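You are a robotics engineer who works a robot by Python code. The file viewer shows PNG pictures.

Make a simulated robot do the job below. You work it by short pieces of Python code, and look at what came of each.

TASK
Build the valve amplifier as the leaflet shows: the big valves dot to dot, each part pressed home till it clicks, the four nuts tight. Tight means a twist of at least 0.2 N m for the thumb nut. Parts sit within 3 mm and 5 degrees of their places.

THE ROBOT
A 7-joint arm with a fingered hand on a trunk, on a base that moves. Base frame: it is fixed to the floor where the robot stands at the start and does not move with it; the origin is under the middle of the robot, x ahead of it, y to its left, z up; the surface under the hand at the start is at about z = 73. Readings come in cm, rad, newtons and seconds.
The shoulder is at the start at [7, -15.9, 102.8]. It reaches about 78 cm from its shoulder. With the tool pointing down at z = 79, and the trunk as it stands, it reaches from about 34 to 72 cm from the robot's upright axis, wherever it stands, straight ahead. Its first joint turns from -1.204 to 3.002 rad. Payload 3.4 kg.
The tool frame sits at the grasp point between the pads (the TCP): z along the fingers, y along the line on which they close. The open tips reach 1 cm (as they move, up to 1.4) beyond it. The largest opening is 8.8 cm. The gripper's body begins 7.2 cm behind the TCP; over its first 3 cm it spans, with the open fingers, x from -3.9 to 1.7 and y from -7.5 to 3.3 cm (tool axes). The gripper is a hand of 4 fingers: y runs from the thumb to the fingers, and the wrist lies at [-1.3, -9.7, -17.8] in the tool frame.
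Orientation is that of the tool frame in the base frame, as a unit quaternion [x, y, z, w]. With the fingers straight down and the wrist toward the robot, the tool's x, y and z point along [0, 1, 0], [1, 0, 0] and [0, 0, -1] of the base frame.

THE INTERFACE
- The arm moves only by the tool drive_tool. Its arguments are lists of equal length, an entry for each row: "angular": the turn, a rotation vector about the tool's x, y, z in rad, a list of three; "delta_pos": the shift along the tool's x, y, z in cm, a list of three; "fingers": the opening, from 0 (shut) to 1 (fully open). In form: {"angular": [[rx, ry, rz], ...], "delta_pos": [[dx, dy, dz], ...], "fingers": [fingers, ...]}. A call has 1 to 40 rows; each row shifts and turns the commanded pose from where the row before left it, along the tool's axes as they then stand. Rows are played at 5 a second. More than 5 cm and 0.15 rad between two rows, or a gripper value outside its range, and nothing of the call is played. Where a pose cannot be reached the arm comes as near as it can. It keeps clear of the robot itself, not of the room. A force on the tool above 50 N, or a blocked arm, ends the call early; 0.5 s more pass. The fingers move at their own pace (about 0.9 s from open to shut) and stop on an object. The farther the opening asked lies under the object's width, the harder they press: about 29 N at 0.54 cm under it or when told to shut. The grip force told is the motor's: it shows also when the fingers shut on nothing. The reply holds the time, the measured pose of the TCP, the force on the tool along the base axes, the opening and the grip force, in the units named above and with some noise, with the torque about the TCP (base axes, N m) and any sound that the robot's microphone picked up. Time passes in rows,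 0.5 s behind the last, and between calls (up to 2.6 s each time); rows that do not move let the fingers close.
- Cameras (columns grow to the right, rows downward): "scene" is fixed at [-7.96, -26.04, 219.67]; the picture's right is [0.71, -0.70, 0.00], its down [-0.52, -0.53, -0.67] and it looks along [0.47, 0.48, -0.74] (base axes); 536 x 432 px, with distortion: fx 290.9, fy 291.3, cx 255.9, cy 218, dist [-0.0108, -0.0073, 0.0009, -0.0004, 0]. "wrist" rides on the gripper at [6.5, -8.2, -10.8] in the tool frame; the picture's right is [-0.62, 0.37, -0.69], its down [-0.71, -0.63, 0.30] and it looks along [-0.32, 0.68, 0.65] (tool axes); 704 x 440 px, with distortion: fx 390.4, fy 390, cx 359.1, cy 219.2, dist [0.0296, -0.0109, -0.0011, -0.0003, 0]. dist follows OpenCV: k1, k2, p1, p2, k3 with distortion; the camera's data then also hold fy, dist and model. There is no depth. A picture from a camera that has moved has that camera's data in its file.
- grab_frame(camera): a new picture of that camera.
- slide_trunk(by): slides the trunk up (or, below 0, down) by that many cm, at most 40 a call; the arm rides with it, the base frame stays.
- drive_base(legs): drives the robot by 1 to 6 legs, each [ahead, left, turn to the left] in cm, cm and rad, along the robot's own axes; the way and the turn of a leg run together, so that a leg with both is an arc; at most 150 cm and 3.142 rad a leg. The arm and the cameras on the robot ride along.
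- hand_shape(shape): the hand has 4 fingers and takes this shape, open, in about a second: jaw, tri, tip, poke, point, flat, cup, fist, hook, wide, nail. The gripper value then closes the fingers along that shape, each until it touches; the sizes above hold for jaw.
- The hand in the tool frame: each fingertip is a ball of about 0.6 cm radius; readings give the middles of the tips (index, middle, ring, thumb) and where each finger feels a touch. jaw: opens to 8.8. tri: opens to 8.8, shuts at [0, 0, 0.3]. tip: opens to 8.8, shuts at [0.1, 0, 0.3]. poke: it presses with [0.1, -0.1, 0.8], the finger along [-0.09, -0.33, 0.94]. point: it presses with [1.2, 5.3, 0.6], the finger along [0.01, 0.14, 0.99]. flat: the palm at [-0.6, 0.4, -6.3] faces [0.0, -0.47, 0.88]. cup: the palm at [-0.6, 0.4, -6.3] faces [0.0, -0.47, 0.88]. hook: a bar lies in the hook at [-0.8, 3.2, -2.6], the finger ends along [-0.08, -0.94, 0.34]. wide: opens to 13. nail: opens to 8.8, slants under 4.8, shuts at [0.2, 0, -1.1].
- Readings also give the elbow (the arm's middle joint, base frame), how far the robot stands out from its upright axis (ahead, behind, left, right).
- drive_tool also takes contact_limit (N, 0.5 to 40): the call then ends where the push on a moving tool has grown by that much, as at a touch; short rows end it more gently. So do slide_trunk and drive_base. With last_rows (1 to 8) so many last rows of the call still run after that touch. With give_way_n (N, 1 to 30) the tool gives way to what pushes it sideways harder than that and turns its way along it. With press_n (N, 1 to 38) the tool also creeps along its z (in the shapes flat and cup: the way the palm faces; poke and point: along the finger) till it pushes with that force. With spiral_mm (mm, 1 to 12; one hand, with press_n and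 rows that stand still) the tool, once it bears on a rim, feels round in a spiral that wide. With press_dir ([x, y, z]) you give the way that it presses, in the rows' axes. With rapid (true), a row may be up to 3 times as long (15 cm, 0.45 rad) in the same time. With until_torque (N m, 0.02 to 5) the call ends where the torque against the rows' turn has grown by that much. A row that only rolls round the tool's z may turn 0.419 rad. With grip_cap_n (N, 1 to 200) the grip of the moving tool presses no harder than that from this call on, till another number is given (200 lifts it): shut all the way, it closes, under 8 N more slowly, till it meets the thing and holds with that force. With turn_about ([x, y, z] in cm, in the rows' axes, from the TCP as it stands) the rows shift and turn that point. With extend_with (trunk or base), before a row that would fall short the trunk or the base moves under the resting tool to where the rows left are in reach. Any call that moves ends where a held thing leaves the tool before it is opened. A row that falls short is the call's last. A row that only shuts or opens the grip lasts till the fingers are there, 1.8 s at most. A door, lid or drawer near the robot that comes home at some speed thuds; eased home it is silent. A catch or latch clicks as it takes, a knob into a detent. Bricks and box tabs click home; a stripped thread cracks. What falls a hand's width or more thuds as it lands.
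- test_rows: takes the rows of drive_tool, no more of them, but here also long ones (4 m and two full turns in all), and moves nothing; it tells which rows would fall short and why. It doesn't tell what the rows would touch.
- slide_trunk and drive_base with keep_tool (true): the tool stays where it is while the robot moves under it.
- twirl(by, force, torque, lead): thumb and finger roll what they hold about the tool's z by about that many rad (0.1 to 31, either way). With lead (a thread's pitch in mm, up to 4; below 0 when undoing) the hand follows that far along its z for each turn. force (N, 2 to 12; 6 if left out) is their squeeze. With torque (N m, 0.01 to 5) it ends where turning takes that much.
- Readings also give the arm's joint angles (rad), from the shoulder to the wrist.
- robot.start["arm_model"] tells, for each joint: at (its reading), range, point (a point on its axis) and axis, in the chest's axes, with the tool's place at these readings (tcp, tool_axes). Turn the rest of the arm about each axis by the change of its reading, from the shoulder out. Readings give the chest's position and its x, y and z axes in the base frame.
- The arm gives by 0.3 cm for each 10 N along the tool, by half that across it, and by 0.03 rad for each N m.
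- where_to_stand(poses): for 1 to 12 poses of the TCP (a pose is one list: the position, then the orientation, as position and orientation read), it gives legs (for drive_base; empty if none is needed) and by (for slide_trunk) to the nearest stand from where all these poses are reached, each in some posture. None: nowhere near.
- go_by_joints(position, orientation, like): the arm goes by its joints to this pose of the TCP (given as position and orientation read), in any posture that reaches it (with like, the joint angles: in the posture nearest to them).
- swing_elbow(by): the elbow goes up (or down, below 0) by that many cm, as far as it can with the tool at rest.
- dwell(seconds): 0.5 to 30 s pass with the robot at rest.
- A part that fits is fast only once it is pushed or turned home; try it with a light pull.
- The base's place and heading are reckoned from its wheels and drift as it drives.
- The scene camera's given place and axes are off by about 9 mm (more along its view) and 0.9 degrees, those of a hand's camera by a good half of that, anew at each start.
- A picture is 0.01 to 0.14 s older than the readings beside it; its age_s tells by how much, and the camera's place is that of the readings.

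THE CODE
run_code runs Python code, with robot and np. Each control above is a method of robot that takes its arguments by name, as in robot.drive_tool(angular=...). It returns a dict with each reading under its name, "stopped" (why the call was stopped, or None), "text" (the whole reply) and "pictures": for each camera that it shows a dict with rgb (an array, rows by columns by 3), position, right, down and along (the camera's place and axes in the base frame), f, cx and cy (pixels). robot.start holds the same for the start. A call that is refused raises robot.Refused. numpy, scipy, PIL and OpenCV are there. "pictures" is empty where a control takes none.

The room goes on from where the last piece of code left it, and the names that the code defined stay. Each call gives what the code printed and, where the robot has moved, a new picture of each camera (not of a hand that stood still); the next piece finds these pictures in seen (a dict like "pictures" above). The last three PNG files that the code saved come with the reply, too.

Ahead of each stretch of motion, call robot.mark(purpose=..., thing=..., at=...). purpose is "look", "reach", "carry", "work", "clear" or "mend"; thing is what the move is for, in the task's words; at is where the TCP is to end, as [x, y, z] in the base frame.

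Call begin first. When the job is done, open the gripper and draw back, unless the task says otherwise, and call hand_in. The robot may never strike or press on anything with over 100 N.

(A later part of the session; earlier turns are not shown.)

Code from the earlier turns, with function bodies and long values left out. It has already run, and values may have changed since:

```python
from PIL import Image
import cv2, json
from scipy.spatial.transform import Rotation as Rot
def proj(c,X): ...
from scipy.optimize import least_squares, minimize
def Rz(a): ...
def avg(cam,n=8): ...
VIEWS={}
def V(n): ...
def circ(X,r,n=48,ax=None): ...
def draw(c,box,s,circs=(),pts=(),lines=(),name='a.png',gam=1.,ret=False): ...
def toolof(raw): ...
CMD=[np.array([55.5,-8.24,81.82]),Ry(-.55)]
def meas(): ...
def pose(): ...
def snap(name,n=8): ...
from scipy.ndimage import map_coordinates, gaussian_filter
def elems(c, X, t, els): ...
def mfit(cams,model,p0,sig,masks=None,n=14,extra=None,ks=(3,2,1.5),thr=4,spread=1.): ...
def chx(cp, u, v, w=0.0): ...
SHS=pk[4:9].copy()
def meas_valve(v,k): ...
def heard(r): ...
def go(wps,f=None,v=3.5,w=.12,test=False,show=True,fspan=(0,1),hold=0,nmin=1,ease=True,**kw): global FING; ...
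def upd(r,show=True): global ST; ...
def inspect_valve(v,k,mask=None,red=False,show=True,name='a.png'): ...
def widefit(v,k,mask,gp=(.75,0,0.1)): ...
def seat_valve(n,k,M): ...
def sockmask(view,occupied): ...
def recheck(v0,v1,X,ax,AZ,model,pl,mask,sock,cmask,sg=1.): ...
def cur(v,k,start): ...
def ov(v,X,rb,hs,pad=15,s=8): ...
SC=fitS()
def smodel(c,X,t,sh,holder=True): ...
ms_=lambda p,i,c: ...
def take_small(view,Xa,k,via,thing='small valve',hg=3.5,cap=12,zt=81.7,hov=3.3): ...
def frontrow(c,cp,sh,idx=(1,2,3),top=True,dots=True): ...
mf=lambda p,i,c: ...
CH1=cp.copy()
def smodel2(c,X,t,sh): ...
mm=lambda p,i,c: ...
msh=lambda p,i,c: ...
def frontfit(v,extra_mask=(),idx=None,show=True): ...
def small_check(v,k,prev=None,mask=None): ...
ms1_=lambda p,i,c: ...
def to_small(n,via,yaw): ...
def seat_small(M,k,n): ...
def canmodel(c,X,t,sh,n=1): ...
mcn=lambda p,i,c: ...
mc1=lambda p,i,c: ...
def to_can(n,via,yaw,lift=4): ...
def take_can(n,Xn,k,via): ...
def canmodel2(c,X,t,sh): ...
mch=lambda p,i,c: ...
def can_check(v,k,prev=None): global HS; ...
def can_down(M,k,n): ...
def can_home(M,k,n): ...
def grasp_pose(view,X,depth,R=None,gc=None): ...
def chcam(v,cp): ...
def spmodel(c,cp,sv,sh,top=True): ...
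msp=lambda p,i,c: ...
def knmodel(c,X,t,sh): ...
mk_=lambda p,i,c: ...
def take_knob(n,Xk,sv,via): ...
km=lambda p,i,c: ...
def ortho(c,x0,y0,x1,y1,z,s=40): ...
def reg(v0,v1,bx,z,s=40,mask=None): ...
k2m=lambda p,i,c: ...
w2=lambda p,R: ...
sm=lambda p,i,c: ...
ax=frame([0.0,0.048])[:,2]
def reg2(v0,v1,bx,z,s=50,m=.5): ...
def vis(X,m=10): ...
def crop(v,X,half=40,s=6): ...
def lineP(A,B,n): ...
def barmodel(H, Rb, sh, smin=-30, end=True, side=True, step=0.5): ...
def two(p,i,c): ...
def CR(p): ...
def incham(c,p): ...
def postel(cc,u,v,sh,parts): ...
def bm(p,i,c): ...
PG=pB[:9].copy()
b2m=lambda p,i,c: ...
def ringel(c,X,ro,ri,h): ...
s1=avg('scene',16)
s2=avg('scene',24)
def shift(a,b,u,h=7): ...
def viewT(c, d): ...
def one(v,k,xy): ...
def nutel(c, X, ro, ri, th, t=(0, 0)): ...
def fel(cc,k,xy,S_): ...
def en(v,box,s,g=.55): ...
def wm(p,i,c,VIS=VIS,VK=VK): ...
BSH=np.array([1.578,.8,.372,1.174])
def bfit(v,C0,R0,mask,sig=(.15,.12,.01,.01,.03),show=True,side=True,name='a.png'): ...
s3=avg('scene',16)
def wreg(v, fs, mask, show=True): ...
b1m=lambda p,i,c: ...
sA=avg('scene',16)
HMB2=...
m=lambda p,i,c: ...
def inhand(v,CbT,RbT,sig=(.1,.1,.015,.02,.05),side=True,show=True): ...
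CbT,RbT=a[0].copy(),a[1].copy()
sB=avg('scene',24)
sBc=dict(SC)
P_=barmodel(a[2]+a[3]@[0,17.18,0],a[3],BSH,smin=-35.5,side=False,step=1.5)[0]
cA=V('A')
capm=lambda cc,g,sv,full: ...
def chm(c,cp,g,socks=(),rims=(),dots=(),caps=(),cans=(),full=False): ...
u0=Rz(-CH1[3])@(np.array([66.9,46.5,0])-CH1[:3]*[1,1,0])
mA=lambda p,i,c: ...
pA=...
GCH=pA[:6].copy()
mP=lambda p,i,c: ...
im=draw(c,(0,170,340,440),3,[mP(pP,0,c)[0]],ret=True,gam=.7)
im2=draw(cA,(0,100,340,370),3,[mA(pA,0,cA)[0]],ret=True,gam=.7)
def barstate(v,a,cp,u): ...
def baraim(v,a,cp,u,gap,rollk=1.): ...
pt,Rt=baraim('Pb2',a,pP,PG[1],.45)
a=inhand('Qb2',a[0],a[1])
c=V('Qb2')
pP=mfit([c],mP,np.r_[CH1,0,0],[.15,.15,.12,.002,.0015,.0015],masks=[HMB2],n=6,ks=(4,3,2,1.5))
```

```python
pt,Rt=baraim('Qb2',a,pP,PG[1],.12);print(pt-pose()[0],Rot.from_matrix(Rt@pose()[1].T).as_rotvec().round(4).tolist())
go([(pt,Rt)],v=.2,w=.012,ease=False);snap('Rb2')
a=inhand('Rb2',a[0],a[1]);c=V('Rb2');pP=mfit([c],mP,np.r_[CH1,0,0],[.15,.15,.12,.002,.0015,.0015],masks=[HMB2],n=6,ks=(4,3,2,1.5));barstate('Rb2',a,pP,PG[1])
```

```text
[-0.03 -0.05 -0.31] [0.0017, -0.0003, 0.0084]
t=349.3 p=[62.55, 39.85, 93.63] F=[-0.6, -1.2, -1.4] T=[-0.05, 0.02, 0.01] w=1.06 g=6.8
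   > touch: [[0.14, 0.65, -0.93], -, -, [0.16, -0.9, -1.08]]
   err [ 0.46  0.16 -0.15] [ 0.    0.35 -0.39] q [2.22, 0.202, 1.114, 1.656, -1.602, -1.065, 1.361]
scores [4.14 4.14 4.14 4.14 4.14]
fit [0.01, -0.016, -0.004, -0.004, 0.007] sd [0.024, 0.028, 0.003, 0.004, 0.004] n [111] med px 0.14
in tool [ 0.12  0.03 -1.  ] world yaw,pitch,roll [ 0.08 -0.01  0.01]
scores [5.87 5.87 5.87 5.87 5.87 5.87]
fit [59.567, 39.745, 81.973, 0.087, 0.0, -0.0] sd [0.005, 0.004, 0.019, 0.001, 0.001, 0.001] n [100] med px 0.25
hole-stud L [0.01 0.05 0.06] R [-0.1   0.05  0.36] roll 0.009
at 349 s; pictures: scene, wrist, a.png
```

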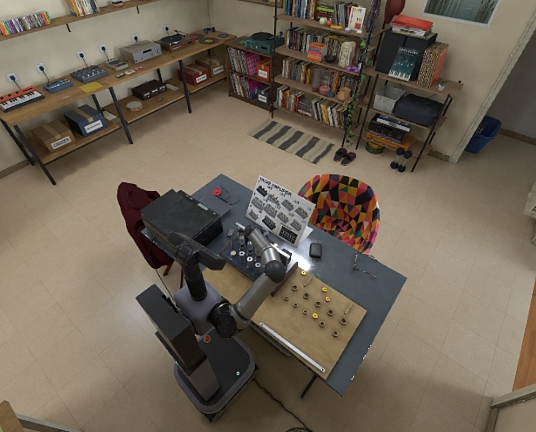

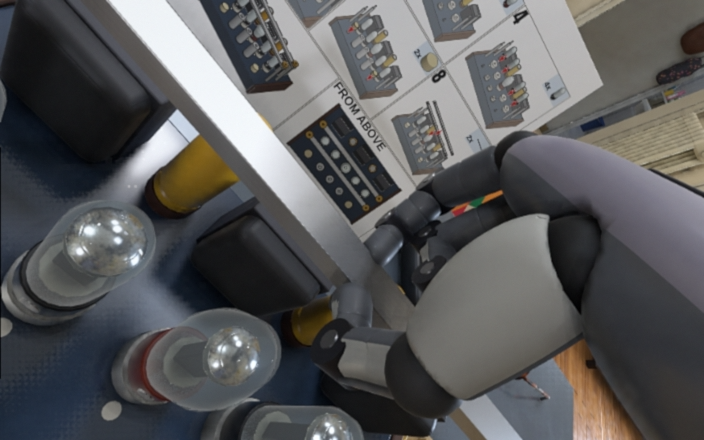

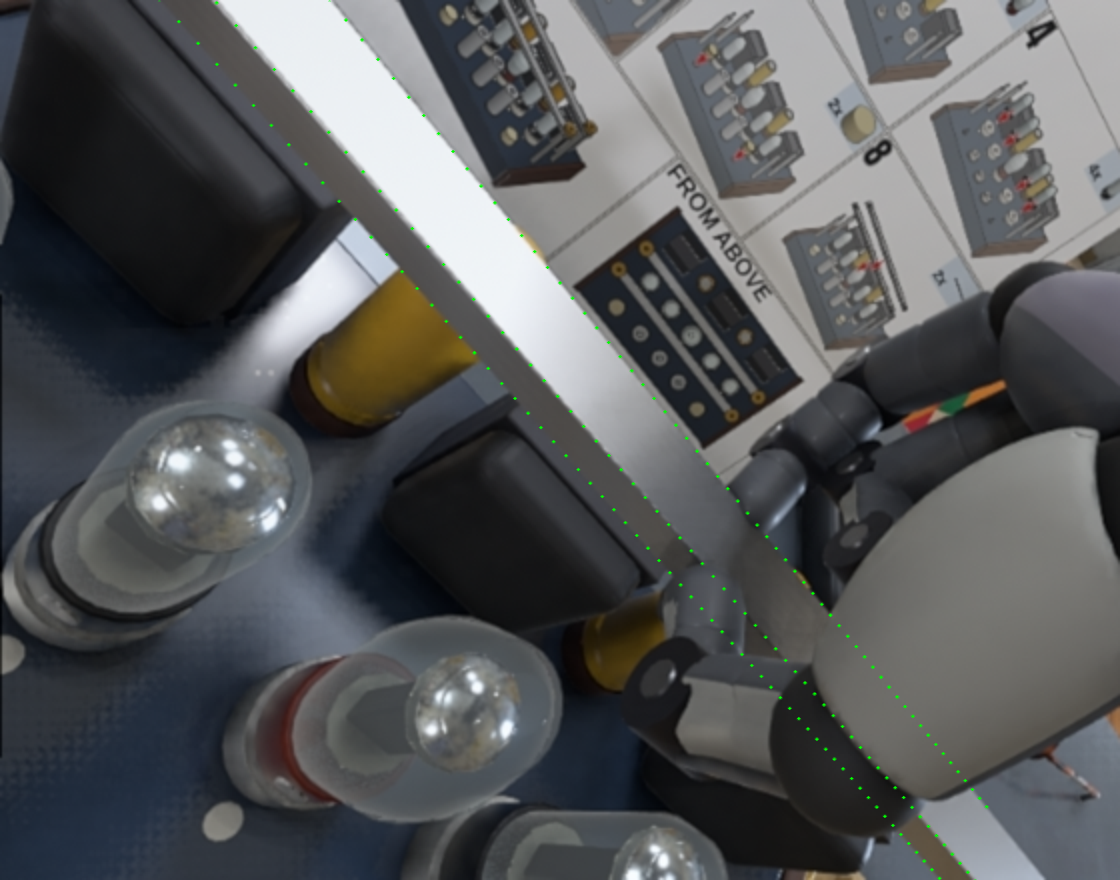

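```python
p,R=pose();go([(p+[.03,-.04,-.75],R)],v=.2,ease=False);snap('Sb2')
def chk(v,a,u,mdl):
    a=inhand(v,a[0],a[1],sig=(.1,.1,.03,.03,.05));c=V(v);cp=mfit([c],mdl,np.r_[CH1,0,0],[.15,.15,.12,.002,.0015,.0015],masks=[HMB2]+XM(v,a),n=6,ks=(4,3,2,1.5));barstate(v,a,cp,u);return a,cp
def XM(v,a):
    c=V(v);P_=np.array([a[2]+a[3]@[x,y,z] for x in (-.85,.85) for y in (-12,13) for z in (0.03,-.85)]);return [cv2.convexHull(proj(c,P_).astype(np.float32))[:,0]]
a,pP=chk('Sb2',a,PG[1],mP)
```

```text
t=350.2 p=[62.49, 39.67, 93.14] F=[-0.3, 1.6, 1.7] T=[0.0, -0.01, 0.03] w=1.11 g=6.7
   > touch: [[0.11, 0.61, -0.91], -, -, [0.21, -0.96, -0.99]]
   err [0.37 0.02 0.11] [ 0.09  0.28 -0.39] q [2.215, 0.206, 1.103, 1.667, -1.616, -1.052, 1.375]
scores [4.32 4.32 4.32 4.32 4.31]
fit [-0.123, 0.139, 0.023, 0.028, 0.008] sd [0.026, 0.029, 0.004, 0.004, 0.004] n [118] med px 0.31
in tool [ 0.12 -0.1  -1.14] world yaw,pitch,roll [0.11 0.02 0.02]
scores [6.04 6.04 6.04 6.04 6.04 6.04]
fit [59.661, 39.716, 82.013, 0.088, 0.0, -0.0] sd [0.005, 0.004, 0.019, 0.001, 0.001, 0.001] n [102] med px 0.26
hole-stud L [-0.54 -0.09  0.2 ] R [ 0.12 -0.08 -0.54] roll 0.015
at 350 s; pictures: scene, wrist, a.png
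```

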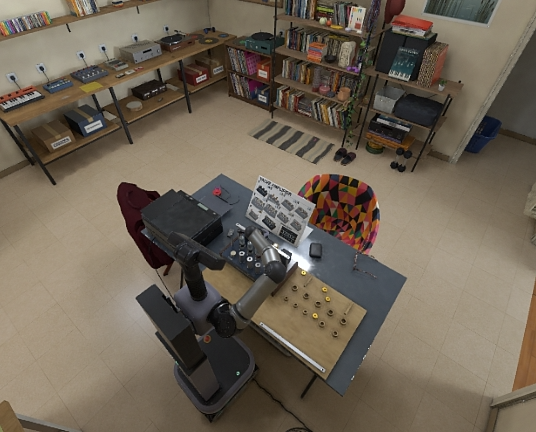

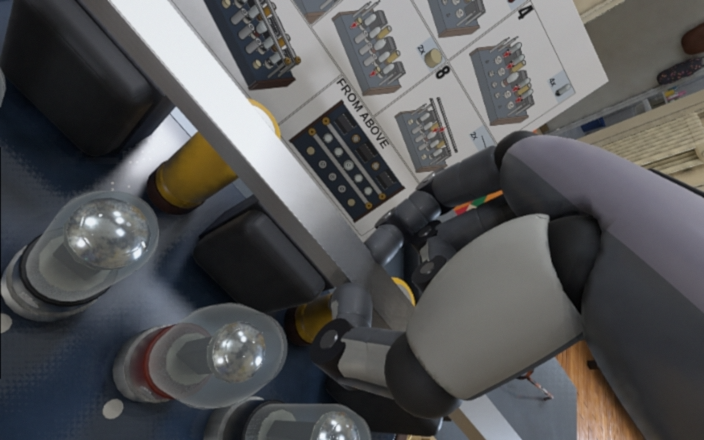

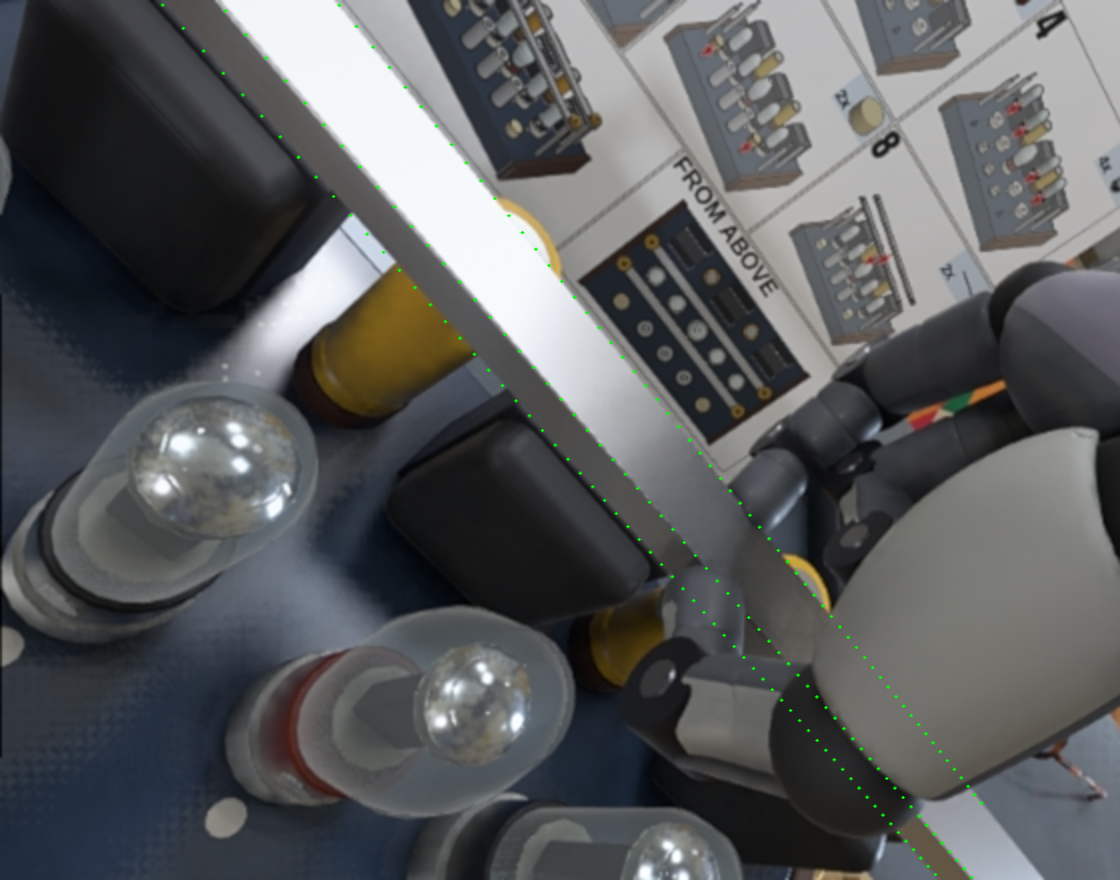

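```python
def trace(v,Ct,Rt_,ss=np.r_[np.arange(-9.6,-6.9,.15),np.arange(1.2,11.5,.15)],k=4,thr=14):
    raw=VIEWS[v];c=V(v);tp,tR=toolof(raw);C=tp+tR@Ct;R=tR@Rt_;im=(raw['rgb']/255.)**2.2;w,t=BSH[:2];out=[]
    s=np.arange(-k-3,k+3.01,.125)
    for j,(x,z) in enumerate([(w/2,0),(-w/2,0),(-w/2,-t)]):
        P_=C+np.c_[x+0*ss,ss,z+0*ss]@R.T;u=proj(c,P_);tt=proj(c,P_+R[:,1]*.05)-u;tt/=np.linalg.norm(tt,axis=1)[:,None];nn=np.c_[-tt[:,1],tt[:,0]]
        for si,ui,ni,ti in zip(ss,u,nn,tt):
            if not(5<ui[0]<698 and 5<ui[1]<434) or cv2.pointPolygonTest(HMB2[0].astype(np.float32),tuple(map(float,ui)),True)>-4: continue
            pr=np.mean([np.stack([map_coordinates(im[...,ch],[(ui+s[:,None]*ni+o*ti)[:,1],(ui+s[:,None]*ni+o*ti)[:,0]],order=1,mode='nearest') for ch in range(3)],-1) for o in (-1.5,-.5,.5,1.5)],0)**(1/GAM)
            g=np.linalg.norm(pr[8:]-pr[:-8],axis=1);sg_=s[4:-4];i=np.argmax(g*(np.abs(sg_)<=k));i0=i+4
            if i0-22<0 or i0+23>len(s): continue
            A=pr[i0-22:i0-16].mean(0);B=pr[i0+17:i0+23].mean(0);con=np.linalg.norm(A**(GAM/2.2)-B**(GAM/2.2))*255
            if con<thr: continue
            f=((pr[i0-16:i0+17]-A)@(B-A))/((B-A)@(B-A));e=s[i0]+2.0625-f.sum()*.125
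            out.append((j,si,e,con,*(ui+e*ni),*ni))
    return np.array(out)
GAM=2.2
import matplotlib;matplotlib.use('Agg');import matplotlib.pyplot as plt
a0=inhand('Rb2',np.array([.12,.03,-1.0]),RbT,sig=(.1,.1,.04,.04,.05),show=False)
fig,ax=plt.subplots(3,1,figsize=(11,10))
TR={v:trace(v,a0[0],a0[1]) for v in ['Pb2','Qb2','Rb2','Sb2']}
for v,T_ in TR.items():
    for j in range(3): m_=T_[:,0]==j;ax[j].plot(T_[m_,1],T_[m_,2],'.',label=v);ax[j].grid(True);ax[j].set_ylim(-4,4)
ax[0].legend();fig.savefig('a.png',dpi=90)
```

```text
Traceback (most recent call last):
  File "code160", line 17, in <module>
    import matplotlib;matplotlib.use('Agg');import matplotlib.pyplot as plt
    ^^^^^^^^^^^^^^^^^
ModuleNotFoundError: No module named 'matplotlib'
at 350 s; pictures: none, as the robot has not moved
```

```python
def plot3(TR,name='a.png',lim=4):
    im=np.full((900,1100,3),255,np.uint8);cols=[(255,0,0),(0,160,0),(0,0,255),(0,0,0),(200,120,0),(200,0,200)]
    for j in range(3):
        for y in range(-lim,lim+1): cv2.line(im,(0,int(150+300*j-y*140/lim)),(1100,int(150+300*j-y*140/lim)),(120,120,120) if y==0 else (220,220,220),1)
        for n_,(v,T_) in enumerate(TR.items()):
            for r_ in T_[T_[:,0]==j]: cv2.circle(im,(int(500+r_[1]*50),int(150+300*j-np.clip(r_[2],-lim,lim)*140/lim)),2,cols[n_],-1)
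            cv2.putText(im,v,(200+70*n_,20),0,.6,cols[n_],2)
    Image.fromarray(im).save(name)
a0=inhand('Rb2',np.array([.12,.03,-1.0]),RbT,sig=(.1,.1,.04,.04,.05),show=False)
from scipy.spatial.transform import Rotation
aR=(np.array([.12,.03,-1.0]),toolof(VIEWS['Rb2'])[1].T@Rot.from_euler('ZXY',[.084,-.009,.009]).as_matrix())
TR={v:trace(v,*aR) for v in ['Pb2','Qb2','Rb2','Sb2']};plot3(TR)
```

```text
scores [4.12 4.12 4.12 4.12 4.12]
fit [-0.002, 0.001, -0.036, 0.011, -0.041] sd [0.026, 0.027, 0.004, 0.004, 0.004] n [111] med px 0.14
in tool [ 0.12  0.03 -1.  ] world yaw,pitch,roll [ 0.08 -0.01  0.01]
at 350 s; pictures: a.png
```

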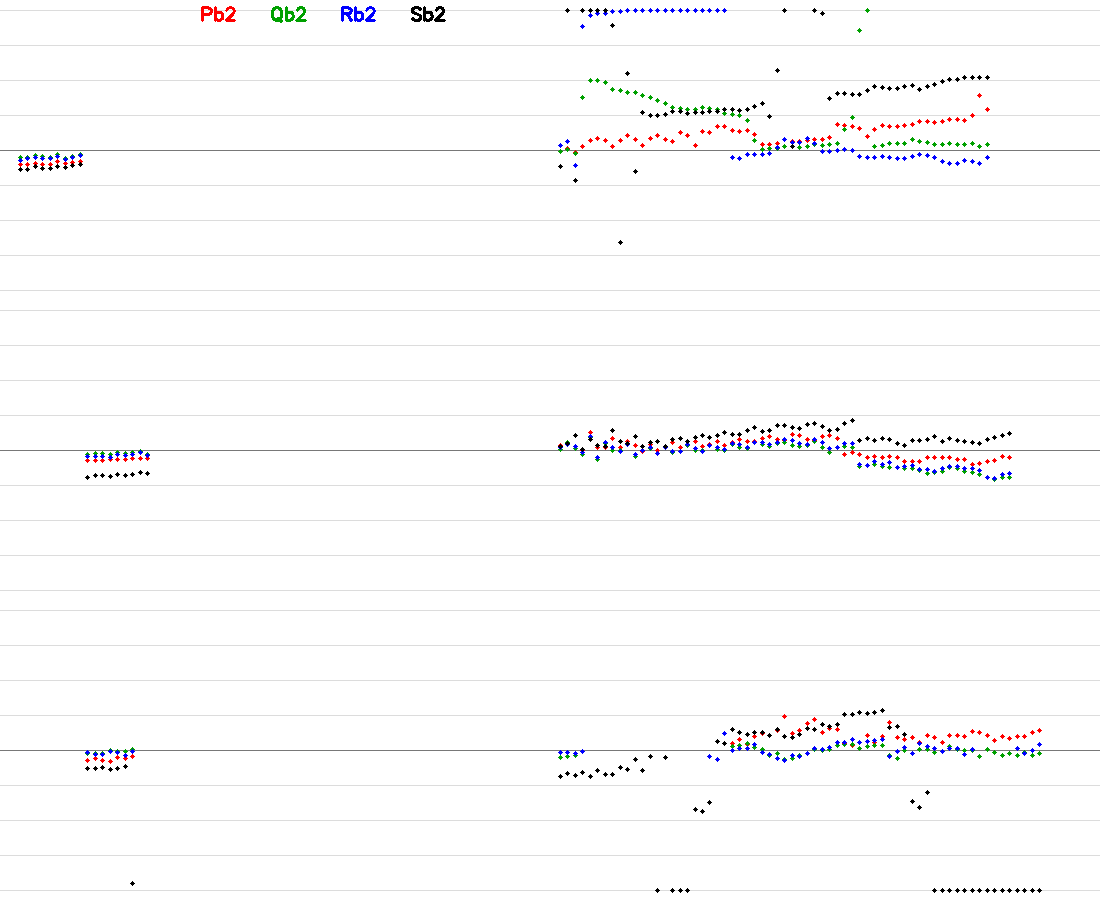

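```python
def withpose(v,aT): 
    tp,tR=toolof(VIEWS[v]);return aT[0],aT[1],tp+tR@aT[0],tR@aT[1]
barstate('Sb2',withpose('Sb2',aR),pP,PG[1])
print(toolof(VIEWS['Rb2'])[0],toolof(VIEWS['Sb2'])[0])
sC=avg('scene',24);sCc=dict(SC);sCc['rgb']=sC['rgb'];sCc.pop('_f',None)
ims=[draw(k,b,16,ret=True) for k in (sBc,sCc) for b in [(228,212,252,236),(275,245,299,269)]]
Image.fromarray(np.hstack(ims)).save('a.png')
```

```text
hole-stud L [-0.03 -0.11 -0.44] R [-0.13 -0.11 -0.19] roll 0.008
[62.46 39.91 93.6 ] [62.53 39.72 93.12]
at 350 s; pictures: a.png
```

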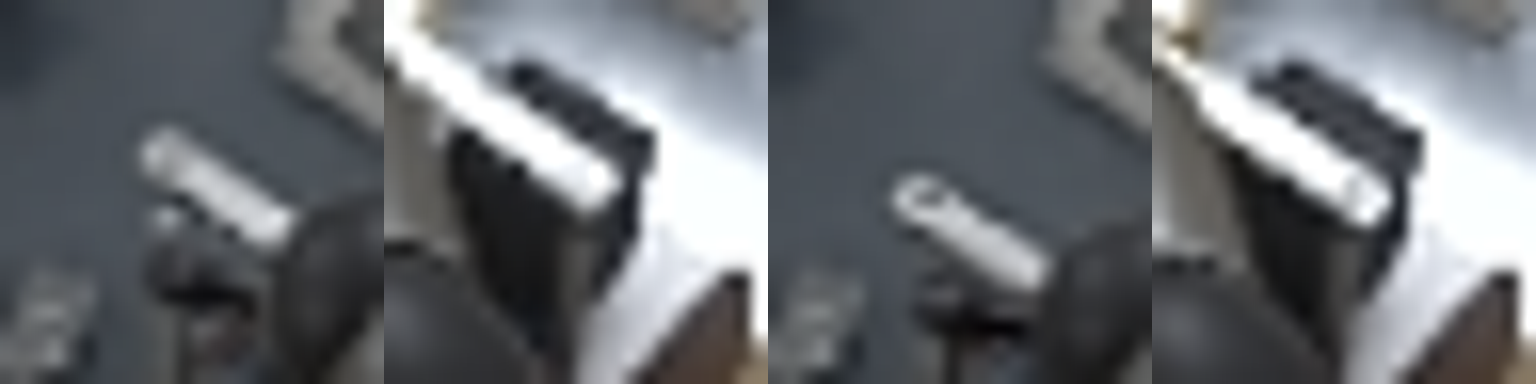

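```python
p,R=pose();go([(p+[.03,.13,-.05],R),(p+[.03,.14,-1.5],R)],v=.25,ease=False,contact_limit=3);snap('Tb2')
TR={v:trace(v,*aR) for v in ['Rb2','Sb2','Tb2']};plot3(TR)
c=V('Tb2');aa=withpose('Tb2',aR);pP=mfit([c],mP,np.r_[CH1,0,0],[.15,.15,.12,.002,.0015,.0015],masks=[HMB2]+XM('Tb2',aa),n=6,ks=(4,3,2,1.5));barstate('Tb2',aa,pP,PG[1])
```

```text
t=351.4 p=[62.55, 39.75, 93.11] F=[-0.3, -1.0, 2.2] T=[0.0, 0.01, 0.01] w=1.19 g=7.0
   > touch: [[0.04, 0.58, -0.8], -, -, [0.17, -0.97, -1.23]]
   > stopped in row 3: the force on the tool changed by as much as was asked
   err [ 0.4  -0.04  1.58] [ 0.09  0.28 -0.39] q [2.213, 0.201, 1.1, 1.662, -1.614, -1.049, 1.374]
   (resynced)
scores [5.97 5.97 5.97 5.97 5.97 5.97]
fit [59.571, 39.712, 81.96, 0.087, 0.001, -0.0] sd [0.006, 0.004, 0.019, 0.001, 0.001, 0.001] n [99] med px 0.26
hole-stud L [ 0.02 -0.09 -0.5 ] R [-0.07 -0.09 -0.33] roll 0.008
at 351 s; pictures: scene, wrist, a.png
```

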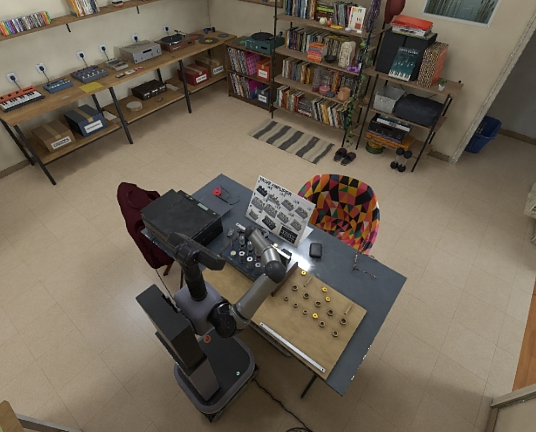

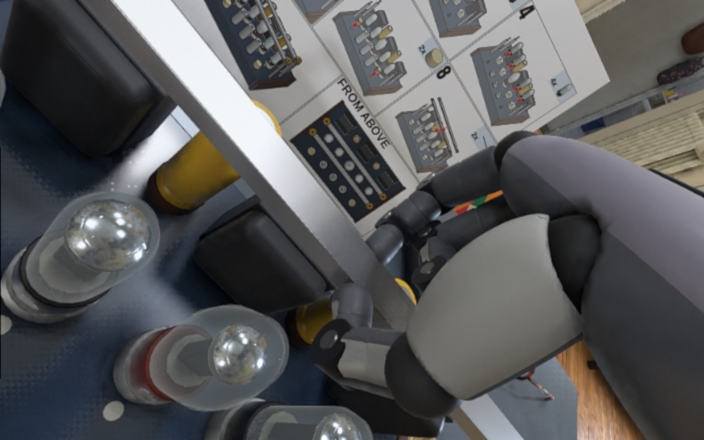

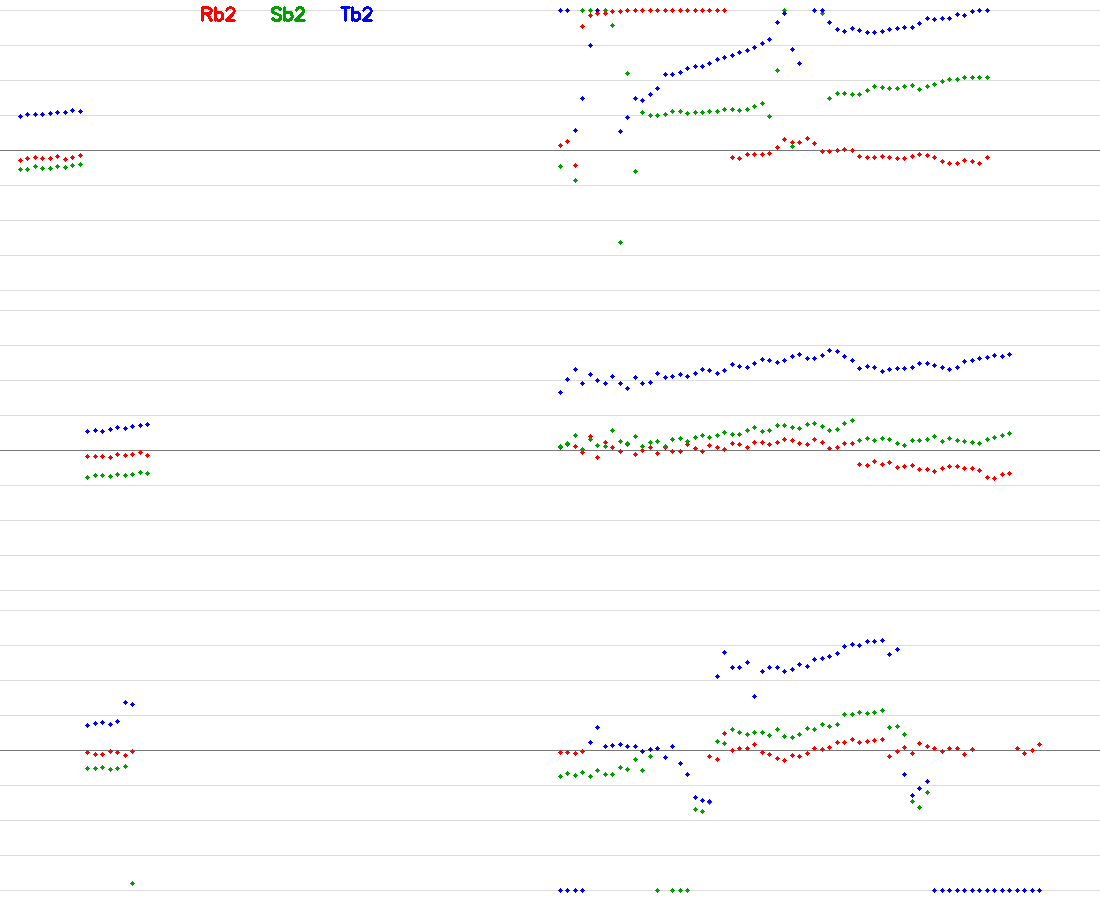

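```python
sD=avg('scene',32)
def scam(s):
    o=dict(SC);o['rgb']=s['rgb'];o.pop('_f',None);return o
s0m=dict(rgb=np.mean([s['rgb'].astype(float) for s in (s1,s2,s3,sA)],0).round().astype(np.uint8))
CHM=np.array([59.62,39.73,81.9,.088])
ims=[]
for k in (scam(s0m),scam(sD)):
    row=[]
    for sv in (1,-1):
        X=chx(CHM,PG[1],sv*17.18,11.62);u=proj(SC,X).round().astype(int)
        im=np.array(Image.fromarray(k['rgb']).crop((u[0]-8,u[1]-8,u[0]+9,u[1]+9)).resize((510,510),Image.NEAREST))
        for Y in (X,X-[0,0,1.83]):
            w=(proj(SC,Y)-u+8.5)*30;cv2.drawMarker(im,tuple(w.astype(int).tolist()),(255,0,255),cv2.MARKER_CROSS,14,1)
        row.append(im)
    ims.append(np.hstack(row))
Image.fromarray(np.vstack(ims)).save('a.png')
def strip(v,aT,s0=1.5,s1=10,res=40):
    tp,tR=toolof(VIEWS[v]);C=tp+tR@aT[0];R=tR@aT[1];ss=np.arange(s0,s1,1/res);xs=np.arange(-.7,.7,1/res)
    G=np.array(np.meshgrid(ss,xs)).reshape(2,-1).T;u=proj(V(v),C+np.c_[G[:,1],G[:,0],0*G[:,0]]@R.T).astype(np.float32).reshape(len(xs),len(ss),2)
    g=cv2.remap(VIEWS[v]['rgb'].astype(np.float32).mean(2),u[...,0],u[...,1],cv2.INTER_CUBIC);return g-cv2.GaussianBlur(g,(0,0),8)
aG=(np.array([.12,.05,-1.16]),np.array([[-0.0039,1,-0.0047],[1,.0039,.007],[.007,-.0046,-1]]))
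S_=[strip(v,aT) for v,aT in [('gb2n',aG),('Lb2n',(CbT,RbT)),('Pb2',aR),('Rb2',aR),('Tb2',aR)]]
Image.fromarray(np.clip(128+np.vstack(S_)*25,0,255).astype(np.uint8)).resize((340*4,56*5*3)).save('b.png')
```

```text
at 351 s; pictures: a.png, b.png
```

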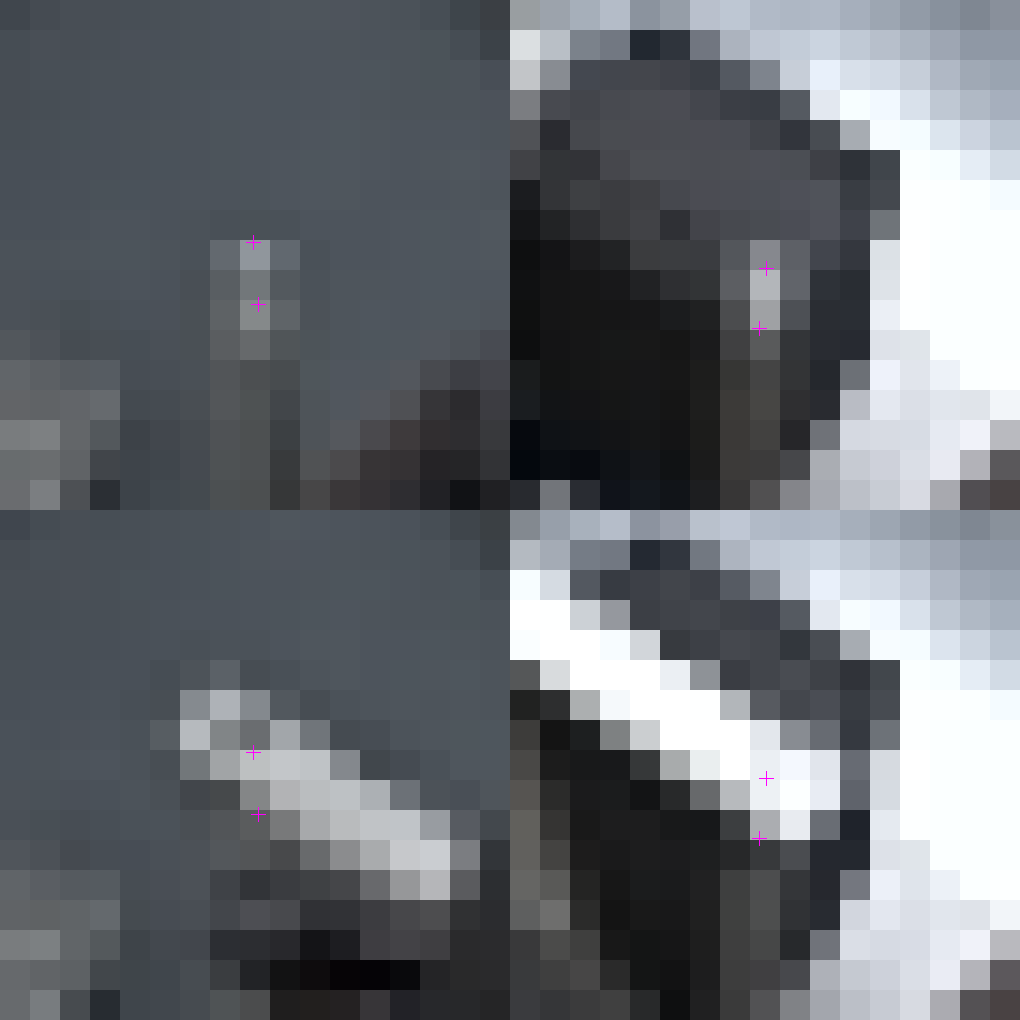

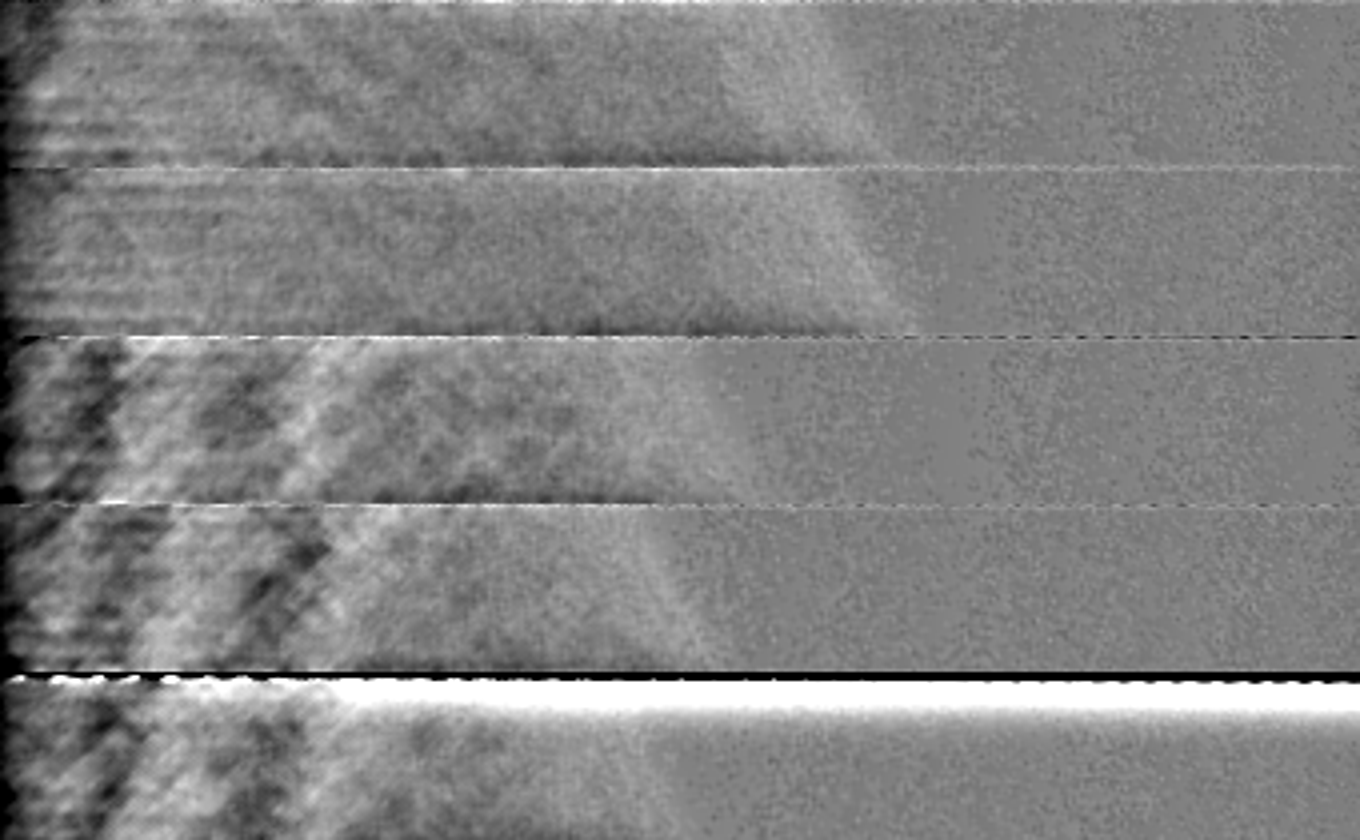

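```python
from scipy.ndimage import gaussian_filter
SS=16
def cover(polys,x0,y0,W,H,sig):
    out=[]
    for P_ in polys:
        m_=np.zeros((H*SS,W*SS),np.uint8)
        for Q,val in P_: cv2.fillPoly(m_,[np.round(((Q-[x0,y0]+.5)*SS-.5)*64).astype(np.int32)],val,cv2.LINE_AA,6)
        out.append(gaussian_filter(m_/255.,sig*SS,mode='nearest').reshape(H,SS,W,SS).mean((1,3)))
    return out
lin=lambda im:(im.astype(float).mean(-1)/255)**2.2
def hl(X): return cv2.convexHull(proj(SC,X).astype(np.float32))[:,0]
def fit_stud(img,sv,u_=None,h=4):
    X=chx(CHM,PG[1] if u_ is None else u_,sv*17.18,11.62);u=proj(SC,X).round().astype(int);x0,y0=u-[h,h-1];W=2*h+1;H=2*h+2
    I=lin(img)[y0:y0+H,x0:x0+W]**(1/2.2);yy,xx=np.mgrid[:H,:W]
    def parts(d):
        top=hl(circ(X,.21))+d;stud=hl(np.vstack([circ(X-[0,0,.1],.285),circ(X-[0,0,1.83],.285)]))+d;sh=hl(circ(X-[0,0,1.83],.59))+d;post=hl(np.vstack([circ(X-[0,0,1.83],.59),circ(X-[0,0,9],.59)]))+d
        return [[(top,255)],[(stud,255),(top,0)],[(sh,255),(stud,0)],[(post,255),(sh,0)]]
    return X,I,x0,y0,W,H,parts
def fit_end(img,bg,sv,z,u_=None,h=5):
    X=chx(CHM,PG[1] if u_ is None else u_,sv*17.18,11.62+z);u=proj(SC,X).round().astype(int);x0,y0=u-h;W=H=2*h+1;R=Rz(CHM[3])
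    I=lin(img)[y0:y0+H,x0:x0+W];B=lin(bg)[y0:y0+H,x0:x0+W];yy,xx=np.mgrid[:H,:W]
    def mod(p):
        Y=X+R@[p[0],p[1],0];w=.8;top=proj(SC,Y+np.array([[-w,sv*1.19,0],[w,sv*1.19,0],[w,-sv*8,0],[-w,-sv*8,0]])@R.T)
        box_=hl(Y+np.array([[a_,b_,c_] for a_ in (-w,w) for b_ in (sv*1.19,-sv*8) for c_ in (0,-.8)])@R.T);ho=hl(circ(Y,.375))
        A,Hh_,Sd=cover([[(top,255),(ho,0)],[(ho,255)],[(box_,255),(top,0)]],x0,y0,W,H,abs(p[2]))
        return np.clip(B*(1-A-Hh_-Sd)+A*(p[3]+p[6]*(xx-h))+Hh_*p[4]+Sd*p[5],1e-4,.95)
    r=least_squares(lambda p:(mod(p)**(1/2.2)-I**(1/2.2)).ravel(),[0,0,.3,.55 if sv>0 else 1.5,.1,.05,0],diff_step=None,x_scale=[.1,.1,.1,.2,.1,.05,.02],loss='soft_l1',f_scale=.04,jac=lambda p:np.array([((mod(p+e)**(1/2.2)-mod(p-e)**(1/2.2))/(2*e.sum())).ravel() for e in np.eye(7)*.02]).T)
    print(sv,'du,dv',r.x[:2].round(3).tolist(),r.x[2:].round(2),'rms',np.sqrt(np.mean(r.fun**2)).round(3));return np.hstack([I,mod(r.x)])**(1/2.2)
ims=[fit_end(sD['rgb'],s0m['rgb'],sv,.8) for sv in (1,-1)]
Image.fromarray((np.vstack(ims)*255).astype(np.uint8)).resize((880,880),Image.NEAREST).save('a.png')
for sv in (1,-1):
    X=chx(CHM,PG[1],sv*17.18,11.62);u=proj(SC,X);print(sv,u,[(proj(SC,X+Rz(CHM[3])@e)-u).round(2).tolist() for e in np.eye(3)])
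    x,y=u.round().astype(int);print(s0m['rgb'][y-2:y+6,x-3:x+4].mean(-1).round().astype(int),x-3,y-2)
```

```text
1 du,dv [-0.443, -0.154] [-0.21  0.54 -0.25  0.01 -0.  ] rms 0.03
-1 du,dv [-0.377, -0.218] [ 0.19  0.99  0.8  -0.01 -0.  ] rms 0.037
1 [237.94 224.59] [[1.17, -1.03], [-1.3, -0.84], [-0.09, -1.14]]
[[ 82  83  83  84  85  86  86]
 [ 82  82  80  81  81  84  84]
 [ 83  81 105 150 104  81  84]
 [ 82  79  94 118  89  82  85]
 [ 82  80  98 136 100  82  85]
 [ 80  80  93 105  84  83  85]
 [ 78  80  85  79  76  85  87]
 [ 75  78  86  81  70  84  87]] 235 223
-1 [287.06 256.46] [[1.12, -1.24], [-1.56, -1.01], [0.14, -1.1]]
[[ 73  78  79  79  82  84  62]
 [ 49  70  74  77  79  84  68]
 [ 61  61  87 137  97  71  56]
 [ 48  52  95 182 101  51  46]
 [ 28  33  76 161  81  46  47]
 [ 22  27  64  90  53  45  43]
 [ 23  29  53  68  52  41 113]
 [ 21  30  58  70  48  44 190]] 284 254
at 351 s; pictures: a.png
```

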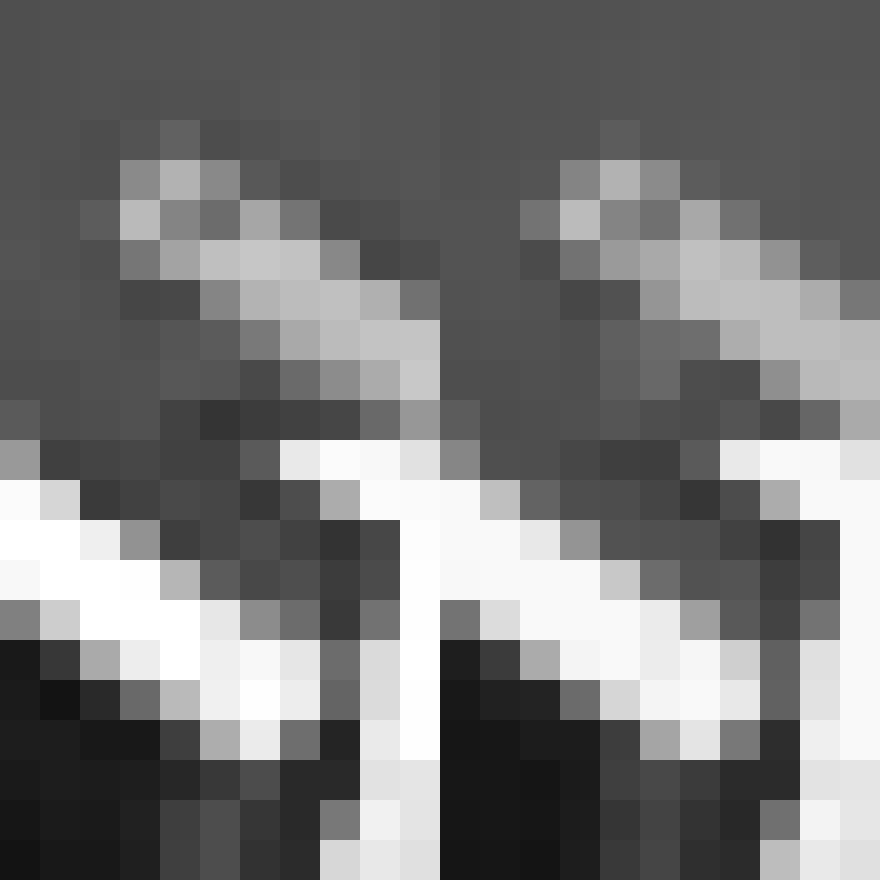

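```python
p,R=pose();mp=meas()[0];e_u=Rz(.088)[:,0]
r=robot.drive_tool(angular=[[0,0,0]]*6,delta_pos=[(R.T@d).tolist() for d in (e_u*.1+[0,0,.05],e_u*.1,e_u*.1,np.zeros(3),np.zeros(3),np.zeros(3))],fingers=[0]*6)
upd(r);CMD[0]=p+e_u*.3+[0,0,.05];snap('Ub2')
TR={v:trace(v,*aR,k=7) for v in ['Rb2','Tb2','Ub2']};plot3(TR,lim=8)
c=V('Ub2');aa=withpose('Ub2',aR);pP=mfit([c],mP,np.r_[CH1,0,0],[.15,.15,.12,.002,.0015,.0015],masks=[HMB2]+XM('Ub2',aa),n=6,ks=(4,3,2,1.5));barstate('Ub2',aa,pP,PG[1])
sE=avg('scene',24);ims=[fit_end(sE['rgb'],s0m['rgb'],sv,.8) for sv in (1,-1)]
```

```text
t=352.9 p=[62.88, 39.66, 92.93] F=[-0.2, 0.8, -1.5] T=[0.02, -0.03, -0.01] w=1.13 g=7.4
   > mean force: [0.2, 0.13, -1.17]
   > touch: [[0.07, 0.6, -0.88], -, -, [0.2, -0.96, -1.1]]
scores [5.46 5.46 5.46 5.46 5.46 5.46]
fit [59.448, 39.784, 82.071, 0.088, -0.0, -0.0] sd [0.006, 0.005, 0.022, 0.001, 0.001, 0.001] n [87] med px 0.23
hole-stud L [ 0.34 -0.04 -0.58] R [ 0.25 -0.04 -0.32] roll 0.01
1 du,dv [-0.227, -0.298] [ 0.22  0.44  0.14 -0.04  0.02] rms 0.032
-1 du,dv [-0.041, -0.074] [ 0.12  0.95  0.3   0.01 -0.01] rms 0.049
at 353 s; pictures: scene, wrist, a.png
```

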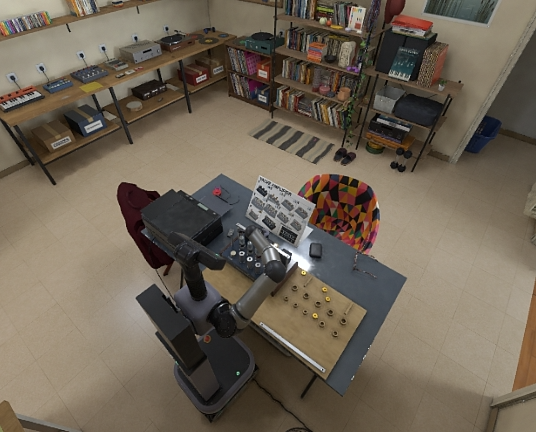

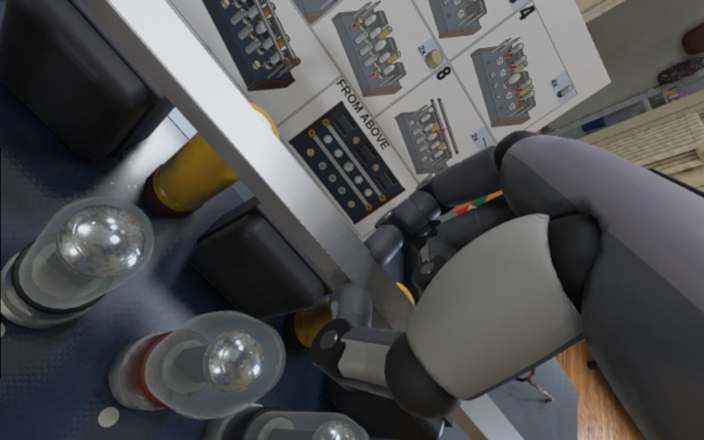

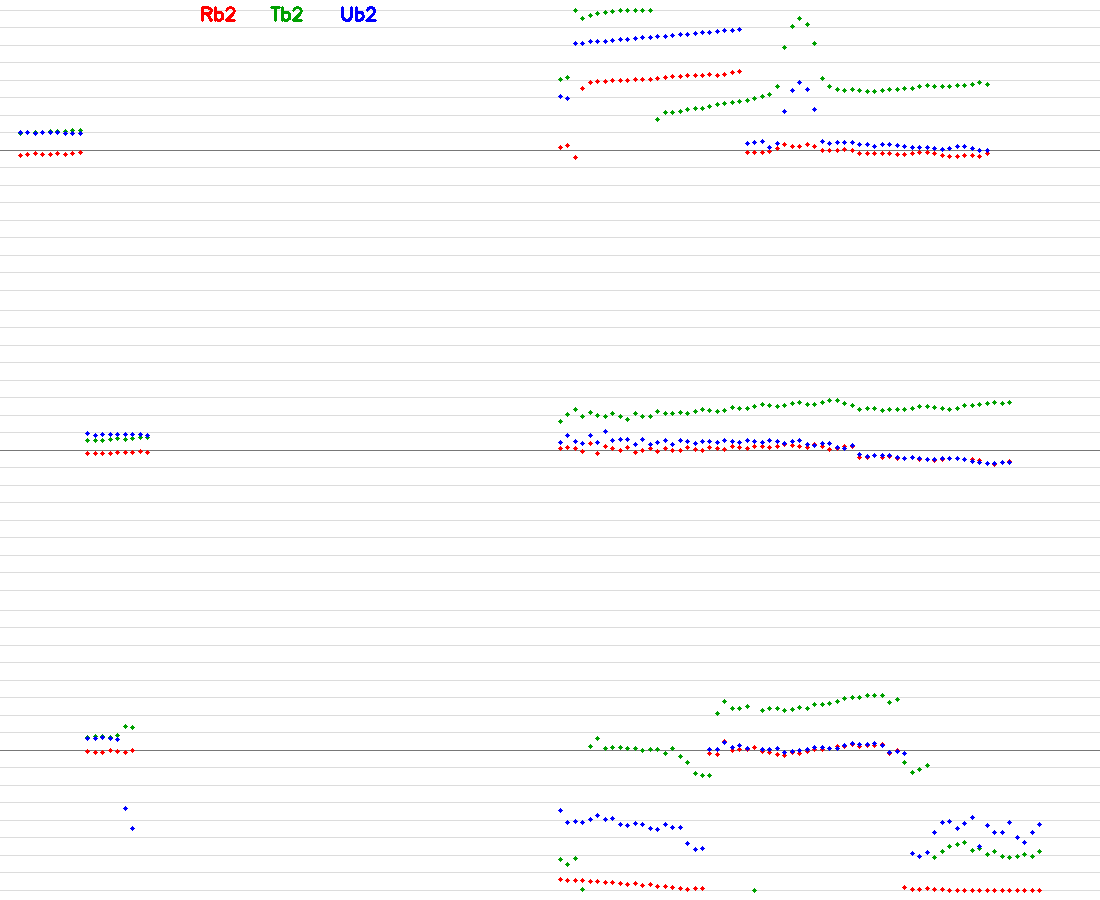

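```python
p,R=pose();go([(p+[0,0,-1.9],R)],v=.25,ease=False,contact_limit=3);snap('Vb2')
TR={v:trace(v,*aR,k=7) for v in ['Rb2','Ub2','Vb2']};plot3(TR,lim=8)
c=V('Vb2');aa=withpose('Vb2',aR);pP=mfit([c],mP,np.r_[CH1,0,0],[.15,.15,.12,.002,.0015,.0015],masks=[HMB2]+XM('Vb2',aa),n=6,ks=(4,3,2,1.5));barstate('Vb2',aa,pP,PG[1])
```

```text
t=354.9 p=[62.81, 39.78, 91.16] F=[-0.5, 0.8, -0.8] T=[0.03, -0.02, 0.0] w=1.12 g=7.3
   > touch: [[0.1, 0.59, -0.91], -, -, [0.18, -0.96, -1.15]]
   err [-0.04  0.   -0.1 ] [ 0.08  0.09 -0.  ] q [2.192, 0.187, 1.068, 1.669, -1.648, -1.018, 1.408]
scores [5.9 5.9 5.9 5.9 5.9 5.9]
fit [59.536, 39.789, 82.032, 0.087, -0.0, -0.001] sd [0.005, 0.004, 0.019, 0.001, 0.001, 0.001] n [93] med px 0.27
hole-stud L [ 0.3  -0.05 -2.39] R [ 0.17 -0.05 -2.14] roll 0.01
at 355 s; pictures: scene, wrist, a.png
```

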